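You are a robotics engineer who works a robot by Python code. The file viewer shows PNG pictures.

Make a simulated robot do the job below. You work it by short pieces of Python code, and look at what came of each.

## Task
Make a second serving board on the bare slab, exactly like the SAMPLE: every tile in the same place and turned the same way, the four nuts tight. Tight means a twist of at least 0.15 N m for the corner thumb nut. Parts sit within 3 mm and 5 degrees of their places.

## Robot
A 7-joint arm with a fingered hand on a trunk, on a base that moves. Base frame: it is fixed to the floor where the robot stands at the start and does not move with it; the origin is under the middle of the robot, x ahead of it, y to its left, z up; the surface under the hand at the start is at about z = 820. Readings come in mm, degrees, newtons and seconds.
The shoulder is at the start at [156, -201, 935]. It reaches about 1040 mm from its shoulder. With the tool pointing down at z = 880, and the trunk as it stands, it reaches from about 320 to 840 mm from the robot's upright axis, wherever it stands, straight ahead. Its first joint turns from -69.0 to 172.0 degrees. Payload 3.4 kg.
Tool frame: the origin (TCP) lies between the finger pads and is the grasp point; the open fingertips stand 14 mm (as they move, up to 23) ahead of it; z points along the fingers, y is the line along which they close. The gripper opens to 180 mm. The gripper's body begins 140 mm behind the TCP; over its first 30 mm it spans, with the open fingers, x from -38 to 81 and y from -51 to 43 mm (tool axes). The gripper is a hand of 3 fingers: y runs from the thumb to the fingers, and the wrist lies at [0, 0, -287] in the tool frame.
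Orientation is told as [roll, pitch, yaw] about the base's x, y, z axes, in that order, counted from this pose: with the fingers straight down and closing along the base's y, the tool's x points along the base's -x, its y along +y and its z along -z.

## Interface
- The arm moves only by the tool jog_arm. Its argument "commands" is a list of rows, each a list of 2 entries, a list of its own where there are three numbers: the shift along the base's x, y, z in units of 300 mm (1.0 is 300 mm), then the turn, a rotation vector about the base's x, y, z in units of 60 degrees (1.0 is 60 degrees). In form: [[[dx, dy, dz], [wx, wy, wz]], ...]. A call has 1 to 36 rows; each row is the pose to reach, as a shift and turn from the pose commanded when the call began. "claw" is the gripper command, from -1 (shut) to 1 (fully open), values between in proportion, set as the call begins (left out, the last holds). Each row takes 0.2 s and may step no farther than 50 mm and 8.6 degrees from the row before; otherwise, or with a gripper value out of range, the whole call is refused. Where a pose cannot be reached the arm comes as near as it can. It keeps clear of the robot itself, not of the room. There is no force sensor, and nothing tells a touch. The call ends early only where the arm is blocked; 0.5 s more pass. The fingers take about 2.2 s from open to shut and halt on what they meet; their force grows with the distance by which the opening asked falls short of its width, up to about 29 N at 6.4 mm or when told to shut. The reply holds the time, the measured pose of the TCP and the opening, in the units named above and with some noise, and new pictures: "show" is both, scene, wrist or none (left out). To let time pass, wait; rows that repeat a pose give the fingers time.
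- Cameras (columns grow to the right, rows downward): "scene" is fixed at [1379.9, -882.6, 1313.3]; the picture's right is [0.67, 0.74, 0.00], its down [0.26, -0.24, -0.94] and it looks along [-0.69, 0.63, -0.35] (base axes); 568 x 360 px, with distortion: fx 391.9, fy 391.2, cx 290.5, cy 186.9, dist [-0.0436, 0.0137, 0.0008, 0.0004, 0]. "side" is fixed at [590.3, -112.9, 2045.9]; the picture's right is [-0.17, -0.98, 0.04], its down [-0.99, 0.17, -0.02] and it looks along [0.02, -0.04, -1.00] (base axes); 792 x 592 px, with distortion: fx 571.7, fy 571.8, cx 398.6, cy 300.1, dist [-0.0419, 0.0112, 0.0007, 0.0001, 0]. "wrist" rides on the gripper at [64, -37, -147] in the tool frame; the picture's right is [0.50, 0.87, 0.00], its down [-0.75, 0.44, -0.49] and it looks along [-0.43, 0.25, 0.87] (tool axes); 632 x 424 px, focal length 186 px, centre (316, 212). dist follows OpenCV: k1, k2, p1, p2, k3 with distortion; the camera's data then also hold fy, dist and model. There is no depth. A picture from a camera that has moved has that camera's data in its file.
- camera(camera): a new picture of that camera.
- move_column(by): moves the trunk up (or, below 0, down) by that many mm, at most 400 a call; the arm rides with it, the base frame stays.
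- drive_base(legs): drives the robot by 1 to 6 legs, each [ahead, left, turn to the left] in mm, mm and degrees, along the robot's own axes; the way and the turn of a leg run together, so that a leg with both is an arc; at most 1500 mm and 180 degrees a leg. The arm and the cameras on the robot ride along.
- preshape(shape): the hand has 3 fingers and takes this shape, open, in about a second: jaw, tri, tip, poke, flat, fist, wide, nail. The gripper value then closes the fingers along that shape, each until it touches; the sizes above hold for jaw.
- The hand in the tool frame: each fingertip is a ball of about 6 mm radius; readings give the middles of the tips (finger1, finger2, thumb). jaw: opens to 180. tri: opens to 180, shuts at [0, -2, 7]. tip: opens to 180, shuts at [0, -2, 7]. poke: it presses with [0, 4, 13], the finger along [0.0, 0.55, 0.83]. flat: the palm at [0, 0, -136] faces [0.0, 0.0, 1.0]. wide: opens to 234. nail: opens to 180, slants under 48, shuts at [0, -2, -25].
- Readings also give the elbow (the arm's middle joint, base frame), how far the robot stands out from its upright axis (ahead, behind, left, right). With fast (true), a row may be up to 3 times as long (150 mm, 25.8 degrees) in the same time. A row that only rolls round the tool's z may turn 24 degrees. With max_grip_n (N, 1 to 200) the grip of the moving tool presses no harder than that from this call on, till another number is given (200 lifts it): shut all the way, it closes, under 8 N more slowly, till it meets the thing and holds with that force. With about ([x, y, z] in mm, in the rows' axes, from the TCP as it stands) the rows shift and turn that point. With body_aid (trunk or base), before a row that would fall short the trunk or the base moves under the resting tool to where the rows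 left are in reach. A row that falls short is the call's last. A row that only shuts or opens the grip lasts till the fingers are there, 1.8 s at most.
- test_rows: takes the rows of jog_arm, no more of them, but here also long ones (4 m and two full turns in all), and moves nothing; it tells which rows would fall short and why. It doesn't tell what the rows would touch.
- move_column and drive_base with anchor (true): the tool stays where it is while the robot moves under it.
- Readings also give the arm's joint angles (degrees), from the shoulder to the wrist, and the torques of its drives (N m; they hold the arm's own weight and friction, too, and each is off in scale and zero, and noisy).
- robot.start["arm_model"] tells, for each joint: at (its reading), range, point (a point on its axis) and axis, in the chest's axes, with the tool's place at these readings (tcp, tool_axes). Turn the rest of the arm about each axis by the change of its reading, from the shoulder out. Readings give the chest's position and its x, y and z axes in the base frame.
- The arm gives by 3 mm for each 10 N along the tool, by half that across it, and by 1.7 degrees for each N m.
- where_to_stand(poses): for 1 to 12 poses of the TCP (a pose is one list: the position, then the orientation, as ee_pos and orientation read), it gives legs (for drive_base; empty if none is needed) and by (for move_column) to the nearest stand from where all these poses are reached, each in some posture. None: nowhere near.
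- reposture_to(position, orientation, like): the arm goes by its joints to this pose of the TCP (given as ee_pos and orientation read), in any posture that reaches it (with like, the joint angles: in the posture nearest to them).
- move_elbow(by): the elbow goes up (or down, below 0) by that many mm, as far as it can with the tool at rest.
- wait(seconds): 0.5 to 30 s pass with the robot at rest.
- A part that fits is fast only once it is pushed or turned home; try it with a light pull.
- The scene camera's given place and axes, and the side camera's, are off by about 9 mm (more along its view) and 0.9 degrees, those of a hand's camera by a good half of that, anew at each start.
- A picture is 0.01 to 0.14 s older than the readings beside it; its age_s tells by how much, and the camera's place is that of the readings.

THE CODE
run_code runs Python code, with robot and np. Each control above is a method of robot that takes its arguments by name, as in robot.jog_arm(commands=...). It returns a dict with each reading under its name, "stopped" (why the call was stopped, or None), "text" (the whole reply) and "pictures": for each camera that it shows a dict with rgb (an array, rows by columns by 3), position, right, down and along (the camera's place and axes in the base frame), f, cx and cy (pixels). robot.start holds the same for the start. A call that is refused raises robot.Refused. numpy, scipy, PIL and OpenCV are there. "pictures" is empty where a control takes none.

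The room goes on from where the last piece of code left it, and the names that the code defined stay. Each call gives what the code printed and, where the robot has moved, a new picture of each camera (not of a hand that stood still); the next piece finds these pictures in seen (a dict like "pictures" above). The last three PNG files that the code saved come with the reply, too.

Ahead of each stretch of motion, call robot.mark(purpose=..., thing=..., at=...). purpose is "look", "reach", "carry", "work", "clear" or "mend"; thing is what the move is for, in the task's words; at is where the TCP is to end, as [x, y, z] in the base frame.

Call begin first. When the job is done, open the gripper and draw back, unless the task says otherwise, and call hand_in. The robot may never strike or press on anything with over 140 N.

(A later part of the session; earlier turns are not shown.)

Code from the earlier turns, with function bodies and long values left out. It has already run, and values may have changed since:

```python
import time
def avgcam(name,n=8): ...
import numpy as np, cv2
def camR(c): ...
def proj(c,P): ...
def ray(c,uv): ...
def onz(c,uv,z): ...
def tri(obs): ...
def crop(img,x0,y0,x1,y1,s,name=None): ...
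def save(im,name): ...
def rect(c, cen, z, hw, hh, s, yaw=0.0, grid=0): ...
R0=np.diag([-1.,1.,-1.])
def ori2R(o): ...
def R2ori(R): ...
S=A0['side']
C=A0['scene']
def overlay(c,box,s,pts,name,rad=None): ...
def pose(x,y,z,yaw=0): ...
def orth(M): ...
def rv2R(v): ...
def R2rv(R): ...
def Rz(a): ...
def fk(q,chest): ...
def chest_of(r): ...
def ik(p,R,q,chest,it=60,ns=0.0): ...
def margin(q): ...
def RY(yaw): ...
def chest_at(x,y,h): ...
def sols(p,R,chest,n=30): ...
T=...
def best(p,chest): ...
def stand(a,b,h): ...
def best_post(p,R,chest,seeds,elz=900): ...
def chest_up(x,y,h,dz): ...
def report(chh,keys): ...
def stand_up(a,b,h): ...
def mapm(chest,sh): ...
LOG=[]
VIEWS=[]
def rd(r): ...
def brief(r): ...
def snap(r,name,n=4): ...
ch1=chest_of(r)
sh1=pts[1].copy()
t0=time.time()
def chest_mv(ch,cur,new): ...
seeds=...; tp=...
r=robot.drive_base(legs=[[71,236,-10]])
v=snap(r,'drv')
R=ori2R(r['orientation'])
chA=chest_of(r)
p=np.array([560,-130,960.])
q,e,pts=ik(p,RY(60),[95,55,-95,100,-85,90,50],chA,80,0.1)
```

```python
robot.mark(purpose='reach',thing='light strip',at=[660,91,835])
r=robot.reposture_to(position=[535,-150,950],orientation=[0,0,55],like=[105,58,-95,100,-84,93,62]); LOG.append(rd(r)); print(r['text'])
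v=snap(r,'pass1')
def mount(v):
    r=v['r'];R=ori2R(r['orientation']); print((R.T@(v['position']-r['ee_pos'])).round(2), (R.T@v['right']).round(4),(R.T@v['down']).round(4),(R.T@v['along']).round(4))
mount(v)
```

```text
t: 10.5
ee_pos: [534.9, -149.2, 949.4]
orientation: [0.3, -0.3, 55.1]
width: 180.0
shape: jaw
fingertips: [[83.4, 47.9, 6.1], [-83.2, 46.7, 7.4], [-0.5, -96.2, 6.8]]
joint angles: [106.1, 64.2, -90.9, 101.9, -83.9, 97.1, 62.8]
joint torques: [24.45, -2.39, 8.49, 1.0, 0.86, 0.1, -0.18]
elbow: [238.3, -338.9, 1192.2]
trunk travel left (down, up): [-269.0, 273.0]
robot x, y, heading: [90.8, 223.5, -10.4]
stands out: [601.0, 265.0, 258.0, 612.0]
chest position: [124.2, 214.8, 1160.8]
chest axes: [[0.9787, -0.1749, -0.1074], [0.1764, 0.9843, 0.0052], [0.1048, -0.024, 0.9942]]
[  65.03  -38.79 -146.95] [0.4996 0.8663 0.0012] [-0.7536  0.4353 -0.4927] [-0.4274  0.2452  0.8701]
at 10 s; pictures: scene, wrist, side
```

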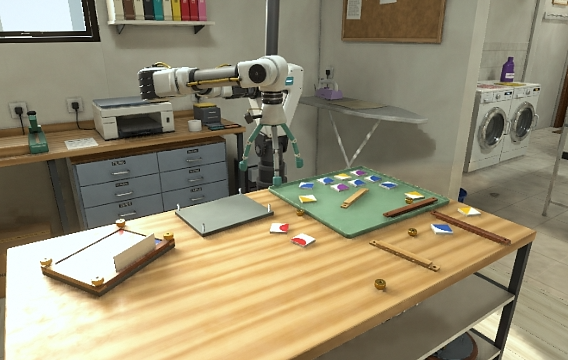

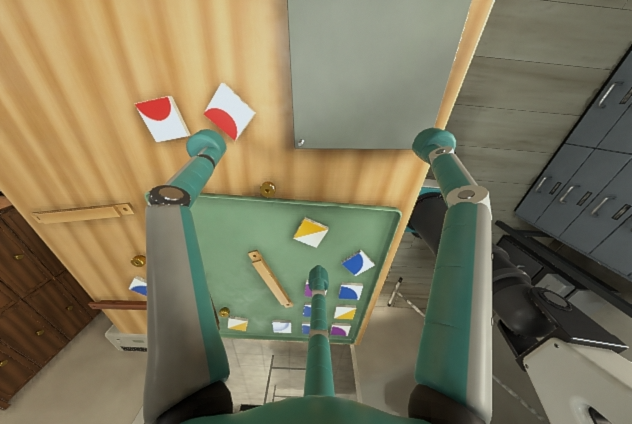

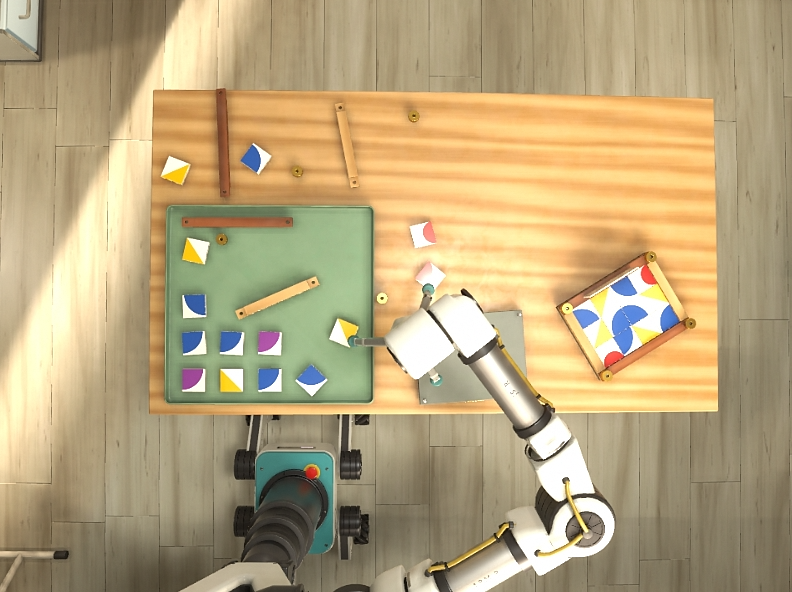

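```python
v=VIEWS[-1]
crop(v['rgb'],125,70,325,215,7,'a.png')
crop(v['rgb'],235,205,385,345,8,'b.png')
crop(v['rgb'],25,185,165,320,8,'c.png');
```

```text
at 10 s; pictures: a.png, b.png, c.png
```

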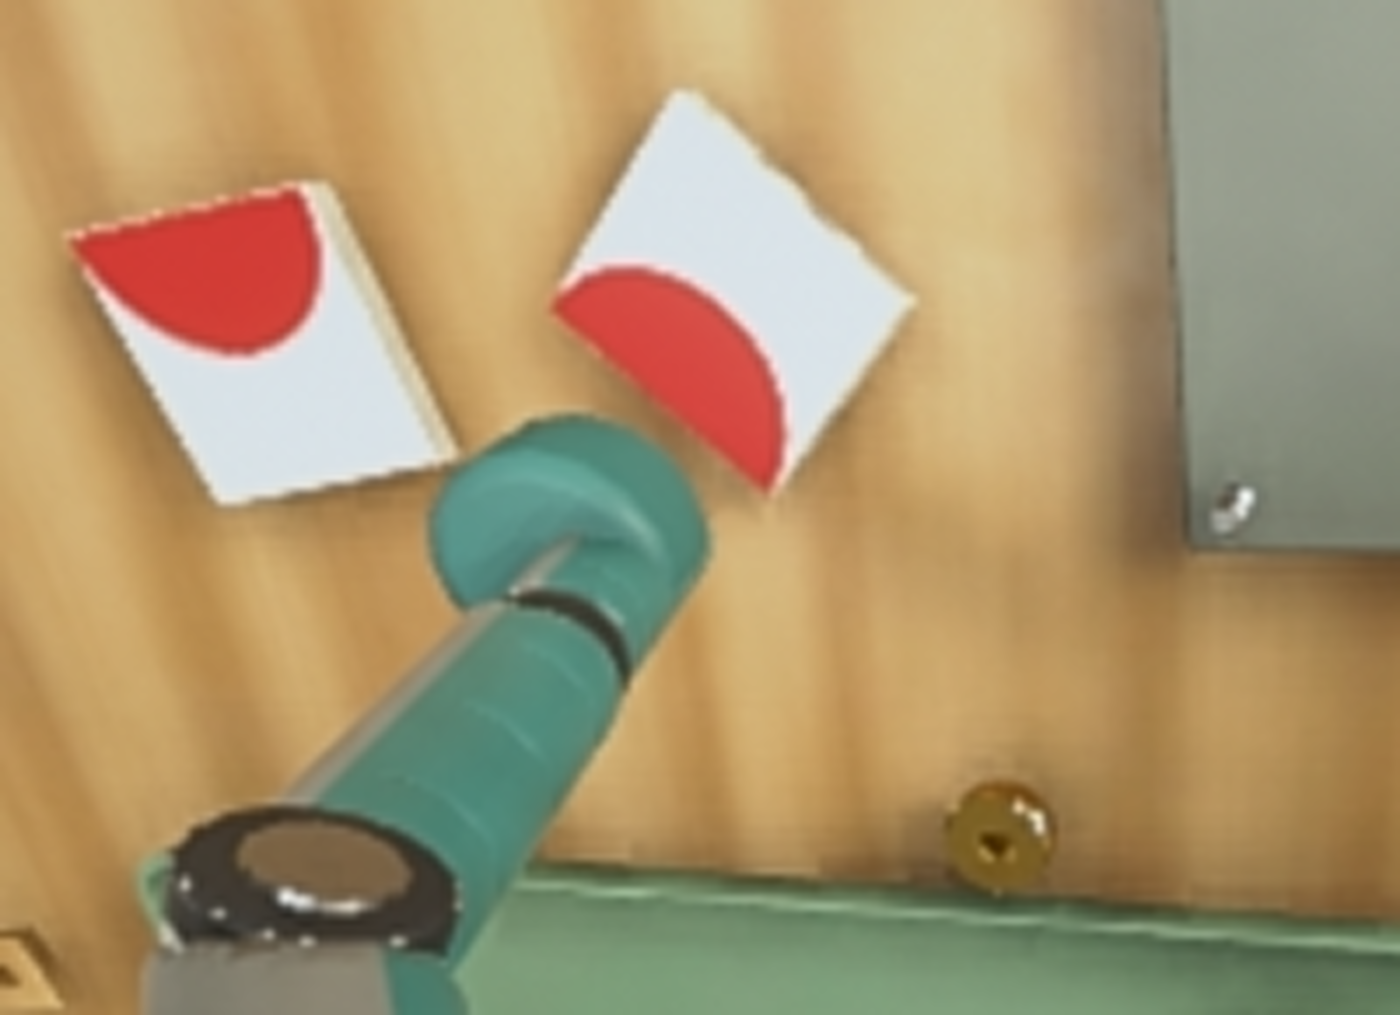

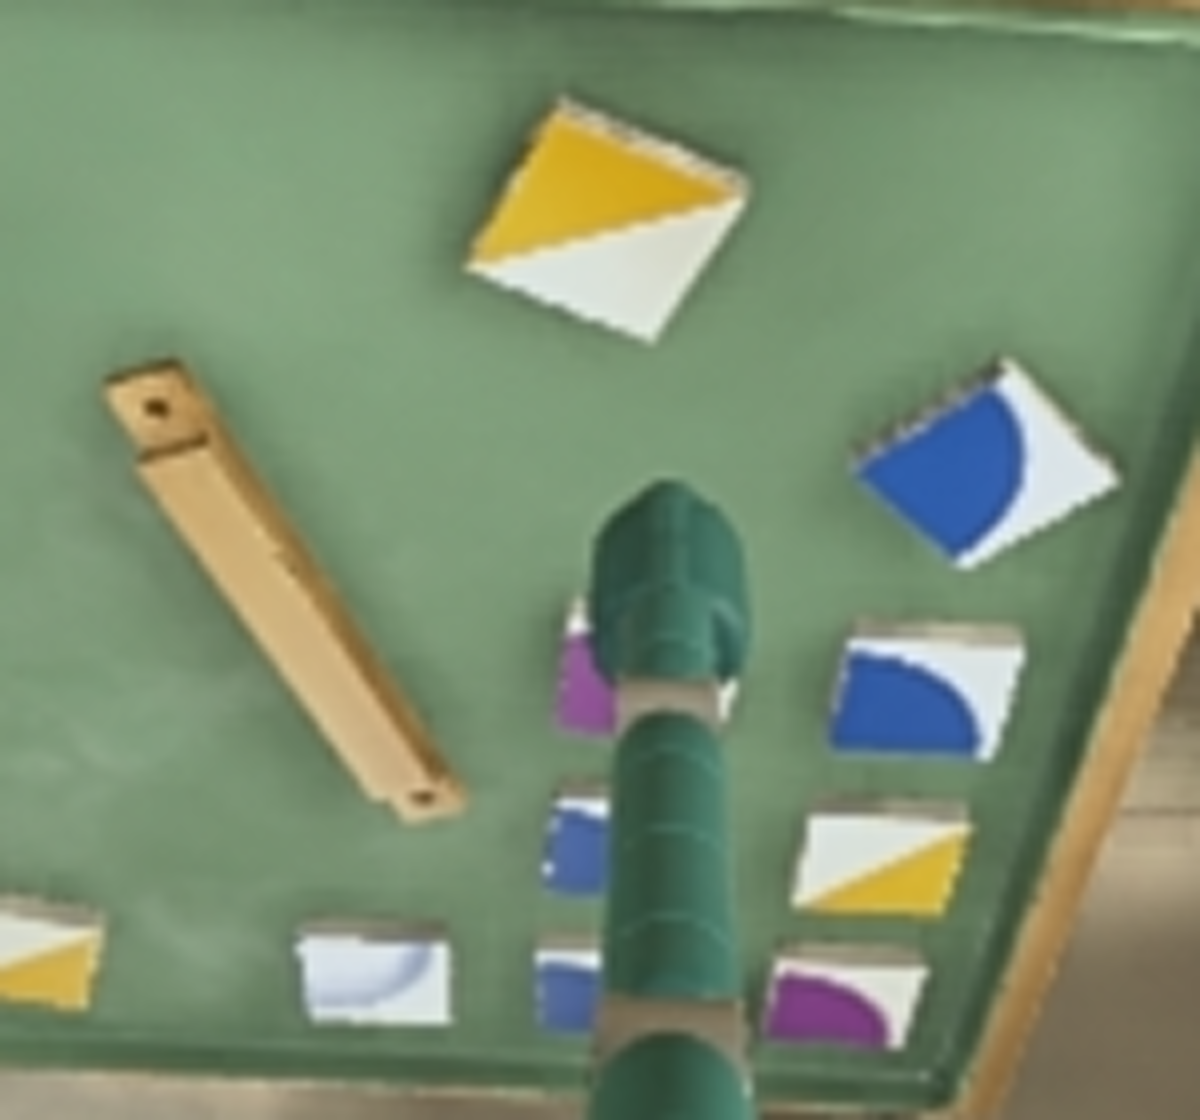

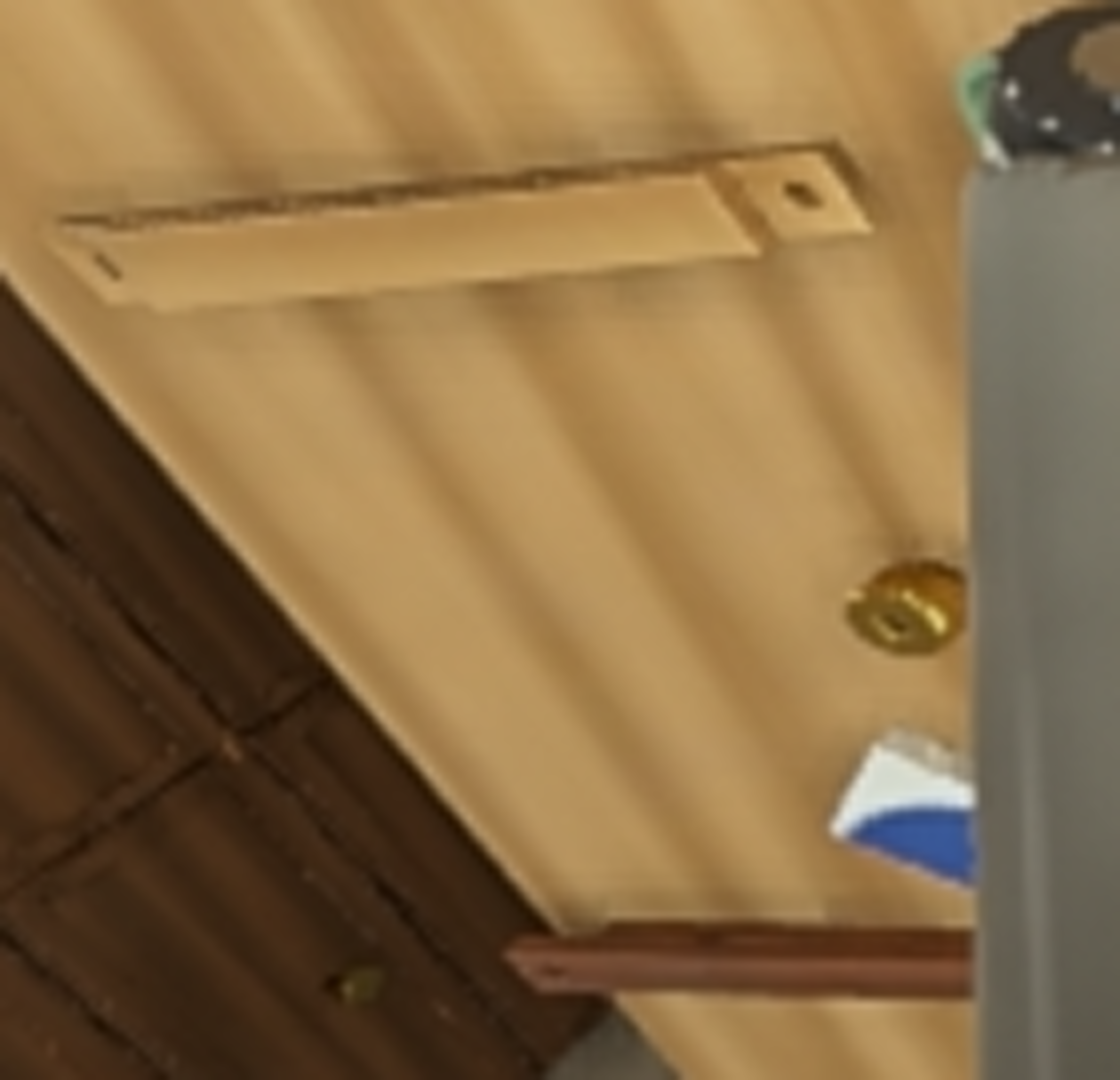

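```python
lib3=r'''
from scipy.ndimage import map_coordinates
PAR={}; PRI={}
def par(n,v,s):
    PAR[n]=float(v); PRI[n]=(float(v),float(s))
def pv(p,*ns): return np.array([p[n] for n in ns])
S6=['tx','ty','tz','rx','ry','rz']
def cam_names(v):
    if v['kind']=='wrist': return ['m_'+s for s in S6]+[v['name']+'_'+s for s in S6]
    return [v['kind']+'_'+s for s in S6]
def cam(v,p=None):
    p=PAR if p is None else p
    R=v['_R']; t=np.array(v['position'],float)
    if v['kind']=='wrist':
        n=v['name']; d=pv(p,*[n+'_'+s for s in S6]); m=pv(p,*['m_'+s for s in S6])
        Rt,pt=v['_Rt'],v['_pt']
        dR=rv2R(np.radians(d[3:])); 
        tt=Rt@(CAMT+m[:3]); t=pt+d[:3]+dR@tt
        R=(dR@Rt@rv2R(np.radians(m[3:]))@CAMR.T).T
    else:
        m=pv(p,*[v['kind']+'_'+s for s in S6]); t=t+m[:3]; R=R@rv2R(np.radians(m[3:])).T
    c={'position':t,'right':R[0],'down':R[1],'along':R[2],'f':v['f'],'cx':v['cx']-(.5 if v['kind']=='wrist' else 0),'cy':v['cy']-(.5 if v['kind']=='wrist' else 0),'rgb':v['rgb']}
    if v.get('dist') is not None: c['dist']=v['dist']; c['fy']=v['fy']
    return c
def camR(c): return np.array([c['right'],c['down'],c['along']],float)
CAMT=np.array([64.1,-37.0,-147.])
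CAMR=orth([[0.5,0.8660,0.0],[-0.7534,0.4350,-0.4931],[-0.4270,0.2465,0.8700]])
def reg(v,kind='wrist',sp=.6,sr=.1):
    v['kind']=kind; v['_R']=orth([v['right'],v['down'],v['along']]); v['_f']=v['rgb'].astype(np.float32)
    if kind=='wrist':
        v['_Rt']=v['_R'].T@CAMR; v['_pt']=np.array(v['position'])-v['_Rt']@CAMT
        for s in S6: par(v['name']+'_'+s,0,sp if s[0]=='t' else sr)
    return v
def tool(v,p=None):
    p=PAR if p is None else p
    d=pv(p,*[v['name']+'_'+s for s in S6]); return v['_pt']+d[:3],rv2R(np.radians(d[3:]))@v['_Rt']
def samp(img,uv):
    sh=uv.shape[:-1]; u=uv.reshape(-1,2).astype(np.float32)
    out=[]
    for i in range(0,len(u),30000):
        out.append(cv2.remap(img,u[i:i+30000,0][None],u[i:i+30000,1][None],cv2.INTER_LINEAR)[0])
    return np.concatenate(out).reshape(*sh,-1)
def cls(c):
    r,g,b=c[...,0],c[...,1],c[...,2]; mx=c.max(-1); mn=c.min(-1)
    return {'w':(mn>150)&(mx-mn<40),'B':(b>r+45)&(b>g+25),'Y':(r>b+75)&(g>b+55)&(r>150),'R':(r>g+70)&(r>b+70)&(abs(g-b)<35),'P':(r>g+30)&(b>g+30),
      'any':mx>-1,'slab':(mx-mn<38)&(mx<205)&(mx>60)&(g>=r-4),'dark':mx<120,'notf':~((g>r+22)&(b>r+8)),'nw':~((mn>175)&(mx-mn<30))&~((g>r+22)&(b>r+8)),
      'wood':(r>g+8)&(g>b+15),'dw':(r>g+15)&(r>b+20)&(g<140),'tray':(g>r+8)&(g>b+8)&(b<r+12),'nslab':(r>g+3)&(r>b+20)}
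def measure(v,c,P,Tn,cin,cout,rng=2.0,minc=25):
    # Tn: point a little toward the outside; returns mask, target uv, normal
    uv=proj(c,P); tg=proj(c,P+0.3*Tn[1])-uv; ou=proj(c,P+0.3*Tn[0])-uv
    tg/=np.linalg.norm(tg,axis=1)[:,None]+1e-12
    n=np.stack([tg[:,1],-tg[:,0]],1); n*=np.sign((n*ou).sum(1)+1e-12)[:,None]
    H,Wd=v['rgb'].shape[:2]
    ok=(uv[:,0]>4)&(uv[:,0]<Wd-5)&(uv[:,1]>4)&(uv[:,1]<H-5)&(((P-c['position'])@c['along'])>20)
    uv=np.where(ok[:,None],uv,10.)
    s=np.arange(-rng-2,rng+2.01,.25)
    prof=sum(samp(v['_f'],uv[:,None]+s[None,:,None]*n[:,None]+k*tg[:,None]) for k in(-.7,0,.7))/3
    K=len(s); idx=np.arange(8,K-8)
    g=np.linalg.norm(prof[:,idx+3]-prof[:,idx-3],axis=2)
    ci=cls(prof[:,idx-7]); co=cls(prof[:,idx+7])
    A=np.zeros(g.shape,bool)
    for k in set(zip(cin,cout)):
        m=(np.array(cin)==k[0])&(np.array(cout)==k[1]); A[m]=ci[k[0]][m]&co[k[1]][m]
    sc=g*A*np.exp(-.5*(s[idx]/(rng*1.2))**2)
    j=sc.argmax(1); N=np.arange(len(j))
    gf=np.linalg.norm(prof[:,4:]-prof[:,:-4],axis=2)  # index i -> s[i+2]
    jj=idx[j]-2
    w=np.stack([gf[N,jj+k] for k in range(-4,5)],1)
    ok&=(g[N,j]*A[N,j]>minc)&(w.argmax(1)>0)&(w.argmax(1)<8)
    w=np.clip(w-.55*w.max(1)[:,None],0,None)
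    off=s[idx[j]]+(w*np.arange(-4,5)*.25).sum(1)/(w.sum(1)+1e-9)
    if v.get('mask') is not None:
        q=np.clip(np.round(uv).astype(int),0,[Wd-1,H-1]); ok&=~v['mask'][q[:,1],q[:,0]]
    return ok,uv+off[:,None]*n,n
class Obj:
    held=False
    def pose(s,p,v):
        n=s.n
        if s.held:
            tp,tR=tool(v,p); d=pv(p,*[n+'_'+k for k in S6])
            Rl=R0@Rz(d[5])@rv2R(np.radians([d[3],d[4],0]))
            return tp+tR@(R0@d[:3]),tR@Rl
        return np.array([p[n+'_x'],p[n+'_y'],sum(p[z] for z in s.zs)]),Rz(p[n+'_a'])
    def pnames(s):
        return ([s.n+'_'+k for k in S6] if s.held else [s.n+'_x',s.n+'_y',s.n+'_a']+list(s.zs))+s.shape
    def world(s,p,v):
        o,R=s.pose(p,v); L=s.local(p); return L[0]@R.T+o,L[1]@R.T,L[2]@R.T
def seg(a,b,out,N,e=.1):
    t=np.linspace(e,1-e,N)[:,None]; a=np.array(a,float); b=np.array(b,float)
    return a+(b-a)*t,np.tile(np.array(out,float),(N,1)),np.tile((b-a)/np.linalg.norm(b-a),(N,1))
def arc(c,r,a0,a1,N):
    a=np.radians(np.linspace(a0,a1,N)); o=np.stack([np.cos(a),np.sin(a),0*a],1)
    return np.array(c,float)+r*o,o,np.stack([-np.sin(a),np.cos(a),0*a],1)
def cat(L): return [np.concatenate([l[i] for l in L]) for i in range(3)]
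class Tile(Obj):
    # local: origin bottom centre; blue/yellow/purple corner at (+,+); red half disc on the +x edge
    def __init__(s,n,col,x,y,a,zs,sig=8,held=False,inner=False):
        s.n=n;s.col=col;s.zs=zs;s.held=held;s.inner=inner
        s.shape=['ts','th']+({'B':['tq','ti'],'P':['tq','ti'],'R':['tr','ti'],'Y':['ty']}[col])
        if held:
            for k,val,sg in zip(S6,[x,y,zs,0,0,a],[sig,sig,1.,1.5,1.5,10]): par(n+'_'+k,val,sg)
        else: par(n+'_x',x,sig*3);par(n+'_y',y,sig*3);par(n+'_a',a,20)
    def local(s,p):
        h=p['ts']/2; z=p['th']; L=[]; c=s.col
        if c in 'BP': i=h-p['ti']; L.append(arc([i,i,z],p['tq'],188,262,16))
        elif c=='R': L.append(arc([h-p['ti'],0,z],p['tr'],115,245,16))
        else: e=p['ty']; L.append(seg([h+e,-h+e,z],[-h+e,h+e,z],[-.707,-.707,0],16,.14))
        for zz in (z,0):
            for k in range(4):
                R=Rz(90*k); L.append(seg(R@[h,-h,zz],R@[h,h,zz],R@[1,0,0],10,.12))
        return cat(L)
    def select(s,p,v,c):
        P,O,Tt=s.world(p,v); col=s.col
        cin=[col]*16; cout=['w']*16; ok=np.ones(96,bool)
        for k in range(4):
            patt=(k==0) or (k==1 and col!='R')
            cin+=[col if patt else 'w']*10; cout+=['notf' if patt else 'nw']*10
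        cin+=['any']*40; cout+=['notf']*40
        near=((c['position']-P[16:56])*O[16:56]).sum(1)>0
        d=proj(c,P[56:])-proj(c,P[16:56]); tg=proj(c,P[16:56]+Tt[16:56])-proj(c,P[16:56]); tg/=np.linalg.norm(tg,axis=1)[:,None]
        wd=abs(d[:,0]*tg[:,1]-d[:,1]*tg[:,0])
        ok[16:56]=~near|(wd>2.5); ok[56:]=near&(wd>3)
        if col in 'BP': ok[[16,35]]=False
        if col=='Y': ok[[16,35,36,55]]=False
        if col=='R': ok[[34,35,26,27,55,54]]=False
        if s.inner:
            ok[56:]=False; ok[16:56]&=False
        return ok,cin,cout
class Slab(Obj):
    shape=['sl','sw','sh']
    def __init__(s,n,x,y,a,zs): s.n=n;s.zs=zs; par(n+'_x',x,30);par(n+'_y',y,30);par(n+'_a',a,10)
    def local(s,p):
        a=p['sw']/2;b=p['sl']/2;L=[]
        for z in (p['sh'],0):
            L+=[seg([a,-b,z],[a,b,z],[1,0,0],30,.04),seg([a,b,z],[-a,b,z],[0,1,0],30,.04),seg([-a,b,z],[-a,-b,z],[-1,0,0],30,.04),seg([-a,-b,z],[a,-b,z],[0,-1,0],30,.04)]
        return cat(L)
    def select(s,p,v,c):
        P,O,Tt=s.world(p,v); near=((c['position']-P[:120])*O[:120]).sum(1)>0
        d=proj(c,P[120:])-proj(c,P[:120]); tg=proj(c,P[:120]+Tt[:120])-proj(c,P[:120]); tg/=np.linalg.norm(tg,axis=1)[:,None]
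        wd=abs(d[:,0]*tg[:,1]-d[:,1]*tg[:,0])
        ok=np.r_[~near|(wd>3),near&(wd>3)]; ok[70:80]=False; ok[190:200]=False
        return ok,['slab']*120+['dark']*120,['dark' if n else 'nslab' for n in near]+['wood']*120
def observe(v,o,rng=2.,sig=.5):
    c=cam(v); P,O,Tt=o.world(PAR,v); sel,cin,cout=o.select(PAR,v,c)
    ok,u,n=measure(v,c,P,(O,Tt),cin,cout,rng,getattr(o,'minc',25)); ok&=sel
    if ok.sum()<6: return None
    if v['kind']!='wrist': sig*=1.5
    def f(p): return ((proj(cam(v,p),o.world(p,v)[0][ok])-u[ok])*n[ok]).sum(1)/sig
    return {'f':f,'names':list(dict.fromkeys(cam_names(v)+o.pnames())),'v':v,'o':o,'u':u[ok],'sig':sig,'ok':ok}
def pobs(v,fn,names,uv,sig=.5):
    uv=np.array(uv,float)
    def f(p): return ((proj(cam(v,p),fn(p))-uv)/sig).ravel()
    return {'f':f,'names':list(dict.fromkeys(cam_names(v)+names)),'v':v,'o':None,'sig':sig}
def solve(blocks,free=None,it=3,cs=1.0):
    blocks=[b for b in blocks if b]
    names=list(dict.fromkeys(n for b in blocks for n in b['names'] if (free is None or free(n)))); ix={n:i for i,n in enumerate(names)}
    for k in range(it):
        H=np.diag([1/PRI[n][1]**2 for n in names]); g=np.array([(PAR[n]-PRI[n][0])/PRI[n][1]**2 for n in names])
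        for b in blocks:
            r=b['f'](PAR); ns=[n for n in b['names'] if n in ix]
            if not ns: continue
            if k==0 or 'J' not in b or b.get('ns')!=ns:
                J=np.empty((len(r),len(ns)))
                for j,n in enumerate(ns):
                    PAR[n]+=1e-3; J[:,j]=(b['f'](PAR)-r)/1e-3; PAR[n]-=1e-3
                b['J']=J; b['ns']=ns
            J=b['J']; w=1/(1+(r/(cs if b['o'] is not None else 3*cs))**2); I=[ix[n] for n in ns]
            H[np.ix_(I,I)]+=J.T@(J*w[:,None]); g[I]+=J.T@(w*r)
        d=-np.linalg.solve(H,g)
        for n,x in zip(names,d): PAR[n]+=x
    sd=np.sqrt(np.diag(np.linalg.inv(H)))
    return dict(zip(names,sd))
def draw(v,objs,box=None,s=3,name=None,blocks=None,pts=None):
    c=cam(v); H,Wd=v['rgb'].shape[:2]
    if box is None: box=(0,0,Wd,H)
    box=(max(int(box[0]),0),max(int(box[1]),0),min(int(box[2]),Wd),min(int(box[3]),H))
    im=crop(v['rgb'],*box,s).copy()
    def dot(uv,col,r=1):
        for q in ((np.atleast_2d(uv)-box[:2])+.5)*s-.5:
            if np.all(np.abs(q)<1e4): cv2.circle(im,(int(round(q[0])),int(round(q[1]))),r,col,-1)
    for o in objs:
        P=o.world(PAR,v)[0]; sel=o.select(PAR,v,c)[0]&(((P-c['position'])@c['along'])>20); dot(proj(c,P[sel]),(255,0,255))
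    for b in blocks or []:
        if b and b['v'] is v and 'u' in b: dot(b['u'],(0,0,0),0 if s<5 else 1)
    if pts is not None: dot(proj(c,np.array(pts,float)),(255,0,0),1)
    if name: save(im,name)
    return im
def show(ns,sd=None):
    print('  '.join('%s=%.2f%s'%(n,PAR[n],'' if not sd or n not in sd else '(%.2f)'%sd[n]) for n in ns))
'''
open('lib3.py','w').write(lib3); exec(lib3)
for s in S6:
    par('m_'+s,0,4 if s[0]=='t' else .5)
    for k in('side','scene'): par(k+'_'+s,0,9 if s[0]=='t' else .9)
S['name']='side0';C['name']='scene0'; reg(S,'side'); reg(C,'scene')
for v in VIEWS: reg(v)
for n,val,s in [('zt',820,10),('ztray',3,3),('ts',47.5,2),('th',6,2),('tq',43,3),('ti',.3,.3),('tr',23,2),('ty',0,.5),('sl',233,5),('sw',185,5),('sh',10,3)]: par(n,val,s)
# rough point ties first
V={v['name']:v for v in VIEWS}; V['side0']=S; V['scene0']=C
ties={
 'sRL':{'side0':(413.9,317.6),'start':(345,256.5),'pass1':(295,148),'scene0':(273.5,211.5),'up':(338.5,213),'drv':(305,190)},
 'sRR':{'side0':(521.3,309.8),'start':(264.3,210.5),'scene0':(202.3,233.5),'up':(282,177),'drv':(238,156)},
 'sFR':{'side0':(528,395.3),'start':(311,137.5),'scene0':(175,212),'up':(314,126),'drv':(253,96)},
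 'sFL':{'side0':(419.8,404),'start':(399.5,203.7),'up':(374,172),'drv':(331,134)},
 'nut4':{'side0':(381.8,297.8),'pass1':(267,190.3),'scene0':(299.8,210.5),'start':(351.7,275.5)},
 'nut1':{'side0':(413.6,115.6),'scene0':(380,281.5),'start':(258.5,326.5),'drv':(260.5,268.5),'up':(271.5,276.5)},
 'L2b':{'side0':(312.8,282),'pass1':(254,255.5),'scene0':(344.5,205)},
 'L2a':{'side0':(240.8,313),'pass1':(287.3,304.2)},
 'sn1':{'side0':(566.9,308),'start':(218.3,192.5),'scene0':(167.8,233.3)},
 'sn2':{'side0':(651.3,256.2),'start':(100.2,176.3),'scene0':(96.8,277.3),'up':(179,152),'drv':(131,149)},
 'sn3':{'side0':(690.3,323.3),'start':(50.5,65.5),'scene0':(45.3,258.3),'up':(163,81),'drv':(93.5,78)},
 'sn4':{'side0':(607.2,375.7),'start':(206,91.7),'scene0':(120.8,220),'up':(253,97),'drv':(183,75)},
}
B=[]
for k,ob in ties.items():
    P=tri([(cam(V[n]),uv) for n,uv in ob.items()])
    for a,x in zip('xyz',P): par('p'+k+a,x,100)
    ns=['p'+k+a for a in 'xyz']
    for n,uv in ob.items(): B.append(pobs(V[n],(lambda p,ns=ns:pv(p,*ns)),ns,uv,1.))
for i in range(3): sd=solve(B)
for k in ties: print(k,pv(PAR,*['p'+k+a for a in 'xyz']).round(1))
for k in('m','side','scene'): show([k+'_'+s for s in S6],sd)
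print(np.round([np.abs(b['f'](PAR)).max() for b in B],1))
```

```text
sRL [ 564.7 -176.4  830. ]
sRR [ 541.1 -406.3  829.4]
sFR [ 360.  -390.   829.1]
sFL [ 380.9 -159.8  827.6]
nut4 [ 617.3 -116.7  828.3]
nut1 [ 993.3 -249.   824.5]
L2b [675.7  22.  824.3]
L2a [636.  183.7 823.4]
sn1 [ 530.8 -496.9  858.1]
sn2 [ 609.2 -696.   857.4]
sn3 [ 454.  -755.9  859.2]
sn4 [ 376.  -555.   860.4]
m_tx=2.08(2.40)  m_ty=1.32(2.46)  m_tz=-1.28(3.61)  m_rx=0.59(0.24)  m_ry=-0.68(0.25)  m_rz=0.24(0.28)
side_tx=0.61(7.75)  side_ty=4.44(7.36)  side_tz=-2.09(5.61)  side_rx=0.30(0.35)  side_ry=0.25(0.37)  side_rz=0.12(0.31)
scene_tx=-2.06(6.73)  scene_ty=8.53(6.61)  scene_tz=-4.61(6.50)  scene_rx=-0.12(0.37)  scene_ry=0.36(0.41)  scene_rz=-1.14(0.32)
[0.3 0.1 0.3 0.4 1.2 1.6 0.5 0.6 0.2 0.7 2.5 0.2 0.4 0.4 0.6 1.1 0.6 0.2
 0.5 1.  0.  0.4 0.6 1.2 0.4 0.2 0.5 0.2 0.1 0.3 0.3 0.  0.2 0.2 0.3 0.2
 0.  0.2 1.  0.2 1.  0.9 0.7 0.4 0.3 0.5 0.3 0.6 0.9 0.3 0.5 2.4]
at 10 s; pictures: none, as the robot has not moved
```

```python
init={'Y1':((123,362),(150,420),0),'B1':((445,315),(383,320),0),'Y2':((203,683),(150,718),1),'B2':((197,905),(242,857),1),'B3':((196,1053),(149,1008),1),'B4':((348,1053),(303,1005),1),
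'P1':((499,1053),(454,1005),1),'P2':((195,1200),(149,1154),1),'Y4':((346,1201),(302,1247),1),'B5':((499,1200),(453,1154),1),'B6':((666,1200),(666,1137),1),'Y3':((795,1011),(853,987),1),'R1':((1112,619),(1153,610),0),'R2':((1143,787),(1110,760),0)}
OB={}
cs_=cam(S)
def sp(c_): return (np.array(c_)+.5)/4-.5+[145,80]
PAR['zt']=818.5
for k,(c0,c1,tr) in init.items():
    z=824.5+3*tr; a=onz(cs_,sp(c0),z); b=onz(cs_,sp(c1),z); ang=np.degrees(np.arctan2(b[1]-a[1],b[0]-a[0]))-(0 if k[0]=='R' else 45)
    OB[k]=Tile(k,k[0],a[0],a[1],ang,['zt','ztray'] if tr else ['zt'])
cn=np.array([pv(PAR,*['p'+k+a for a in 'xyz']) for k in('sRL','sRR','sFR','sFL')]); d=cn[0]-cn[1]+cn[3]-cn[2]
OB['slab']=Slab('slab',*cn.mean(0)[:2],np.degrees(np.arctan2(d[1],d[0]))-90,['zt'])
PAR['sl']=231;PAR['sw']=183
# sample tiles (inner pattern edges only)
PATT={(0,0):('B',135-45+0),(0,1):('Y',0),(0,2):('B',-90),(0,3):('R',-90),(1,0):('Y',180),(1,1):('B',180),(1,2):('B',90),(1,3):('Y',-90),(2,0):('R',180),(2,1):('B',0),(2,2):('Y',90),(2,3):('B',180)}
PATT[(0,0)]=('B',90)
cn=np.array([pv(PAR,*['p'+k+a for a in 'xyz']) for k in('sn1','sn2','sn3','sn4')]); d=cn[0]-cn[1]+cn[3]-cn[2]
par('smp_x',cn.mean(0)[0],20);par('smp_y',cn.mean(0)[1],20);par('smp_a',np.degrees(np.arctan2(d[1],d[0]))-90,5);par('pitch',48,1.5)
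class STile(Tile):
    def __init__(s,rc,base):
        s.rc=rc;s.base=base;s.n=base;s.col=PATT[rc][0];s.inner=True;s.held=False
        s.shape=['ts','th']+({'B':['tq','ti'],'R':['tr','ti'],'Y':['ty']}[s.col])
    def pnames(s): return [s.base+'_x',s.base+'_y',s.base+'_a','zt','sh','pitch']+s.shape
    def pose(s,p,v):
        R=Rz(p[s.base+'_a']); r,c=s.rc
        return np.array([p[s.base+'_x'],p[s.base+'_y'],p['zt']+p['sh']])+R@[(1-r)*p['pitch'],(1.5-c)*p['pitch'],0],R@Rz(PATT[s.rc][1])
SMP=[STile(rc,'smp') for rc in PATT]
allv=[S,C]+VIEWS
TB=B
for it,rg in enumerate([3,2,1.5,1.5]):
    t0=time.time()
    BL=[observe(v,o,rg) for v in allv for o in list(OB.values())+SMP]
    sd=solve(BL+(TB if it<2 else []),it=3)
    print(it,sum(b is not None for b in BL),time.time()-t0)
for k in('m','side','scene'): show([k+'_'+s for s in S6],sd)
show(['zt','ztray','ts','th','tq','ti','tr','ty','sl','sw','sh','pitch','slab_x','slab_y','slab_a'],sd)
for v in VIEWS: show([v['name']+'_'+s for s in S6])
for v in allv: print(v['name'],np.median(np.abs(np.concatenate([b['f'](PAR)*b['sig'] for b in BL if b and b['v'] is v]))).round(3))
draw(VIEWS[-1],list(OB.values()),(120,40,480,350),4,'a.png',BL); draw(S,list(OB.values())+SMP,(150,130,710,410),3,'b.png',BL); draw(VIEWS[0],list(OB.values())+SMP,(30,40,470,370),3,'c.png',BL);
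```

```text
0 123 2.0283498764038086
1 123 2.4661033153533936
2 123 2.517265796661377
3 123 2.5887112617492676
m_tx=1.43(1.16)  m_ty=-2.06(0.94)  m_tz=-0.35(3.23)  m_rx=0.23(0.07)  m_ry=-0.72(0.07)  m_rz=0.09(0.19)
side_tx=-0.69(4.26)  side_ty=5.21(2.74)  side_tz=-3.08(3.57)  side_rx=0.24(0.12)  side_ry=0.08(0.20)  side_rz=0.24(0.19)
scene_tx=-3.08(4.08)  scene_ty=9.64(4.03)  scene_tz=5.16(3.61)  scene_rx=-0.10(0.06)  scene_ry=-0.43(0.08)  scene_rz=-0.96(0.20)
zt=815.32(3.39)  ztray=4.09(0.40)  ts=48.05(0.17)  th=6.83(0.31)  tq=43.25(0.32)  ti=0.11(0.23)  tr=23.15(0.21)  ty=0.32(0.06)  sl=232.64(0.56)  sw=184.00(0.53)  sh=12.84(0.42)  pitch=48.38(0.12)  slab_x=463.97(1.00)  slab_y=-283.83(0.99)  slab_a=-5.31(0.21)
start_tx=-0.02  start_ty=0.68  start_tz=-0.69  start_rx=0.04  start_ry=-0.01  start_rz=0.03
up_tx=-0.05  up_ty=-0.86  up_tz=0.33  up_rx=-0.08  up_ry=-0.06  up_rz=-0.02
drv_tx=0.08  drv_ty=0.13  drv_tz=-0.14  drv_rx=0.06  drv_ry=-0.01  drv_rz=0.01
pass1_tx=-0.00  pass1_ty=-0.01  pass1_tz=0.52  pass1_rx=-0.05  pass1_ry=-0.00  pass1_rz=-0.02
side0 0.109
scene0 0.127
start 0.087
up 0.116
drv 0.124
pass1 0.115
at 10 s; pictures: a.png, b.png, c.png
```

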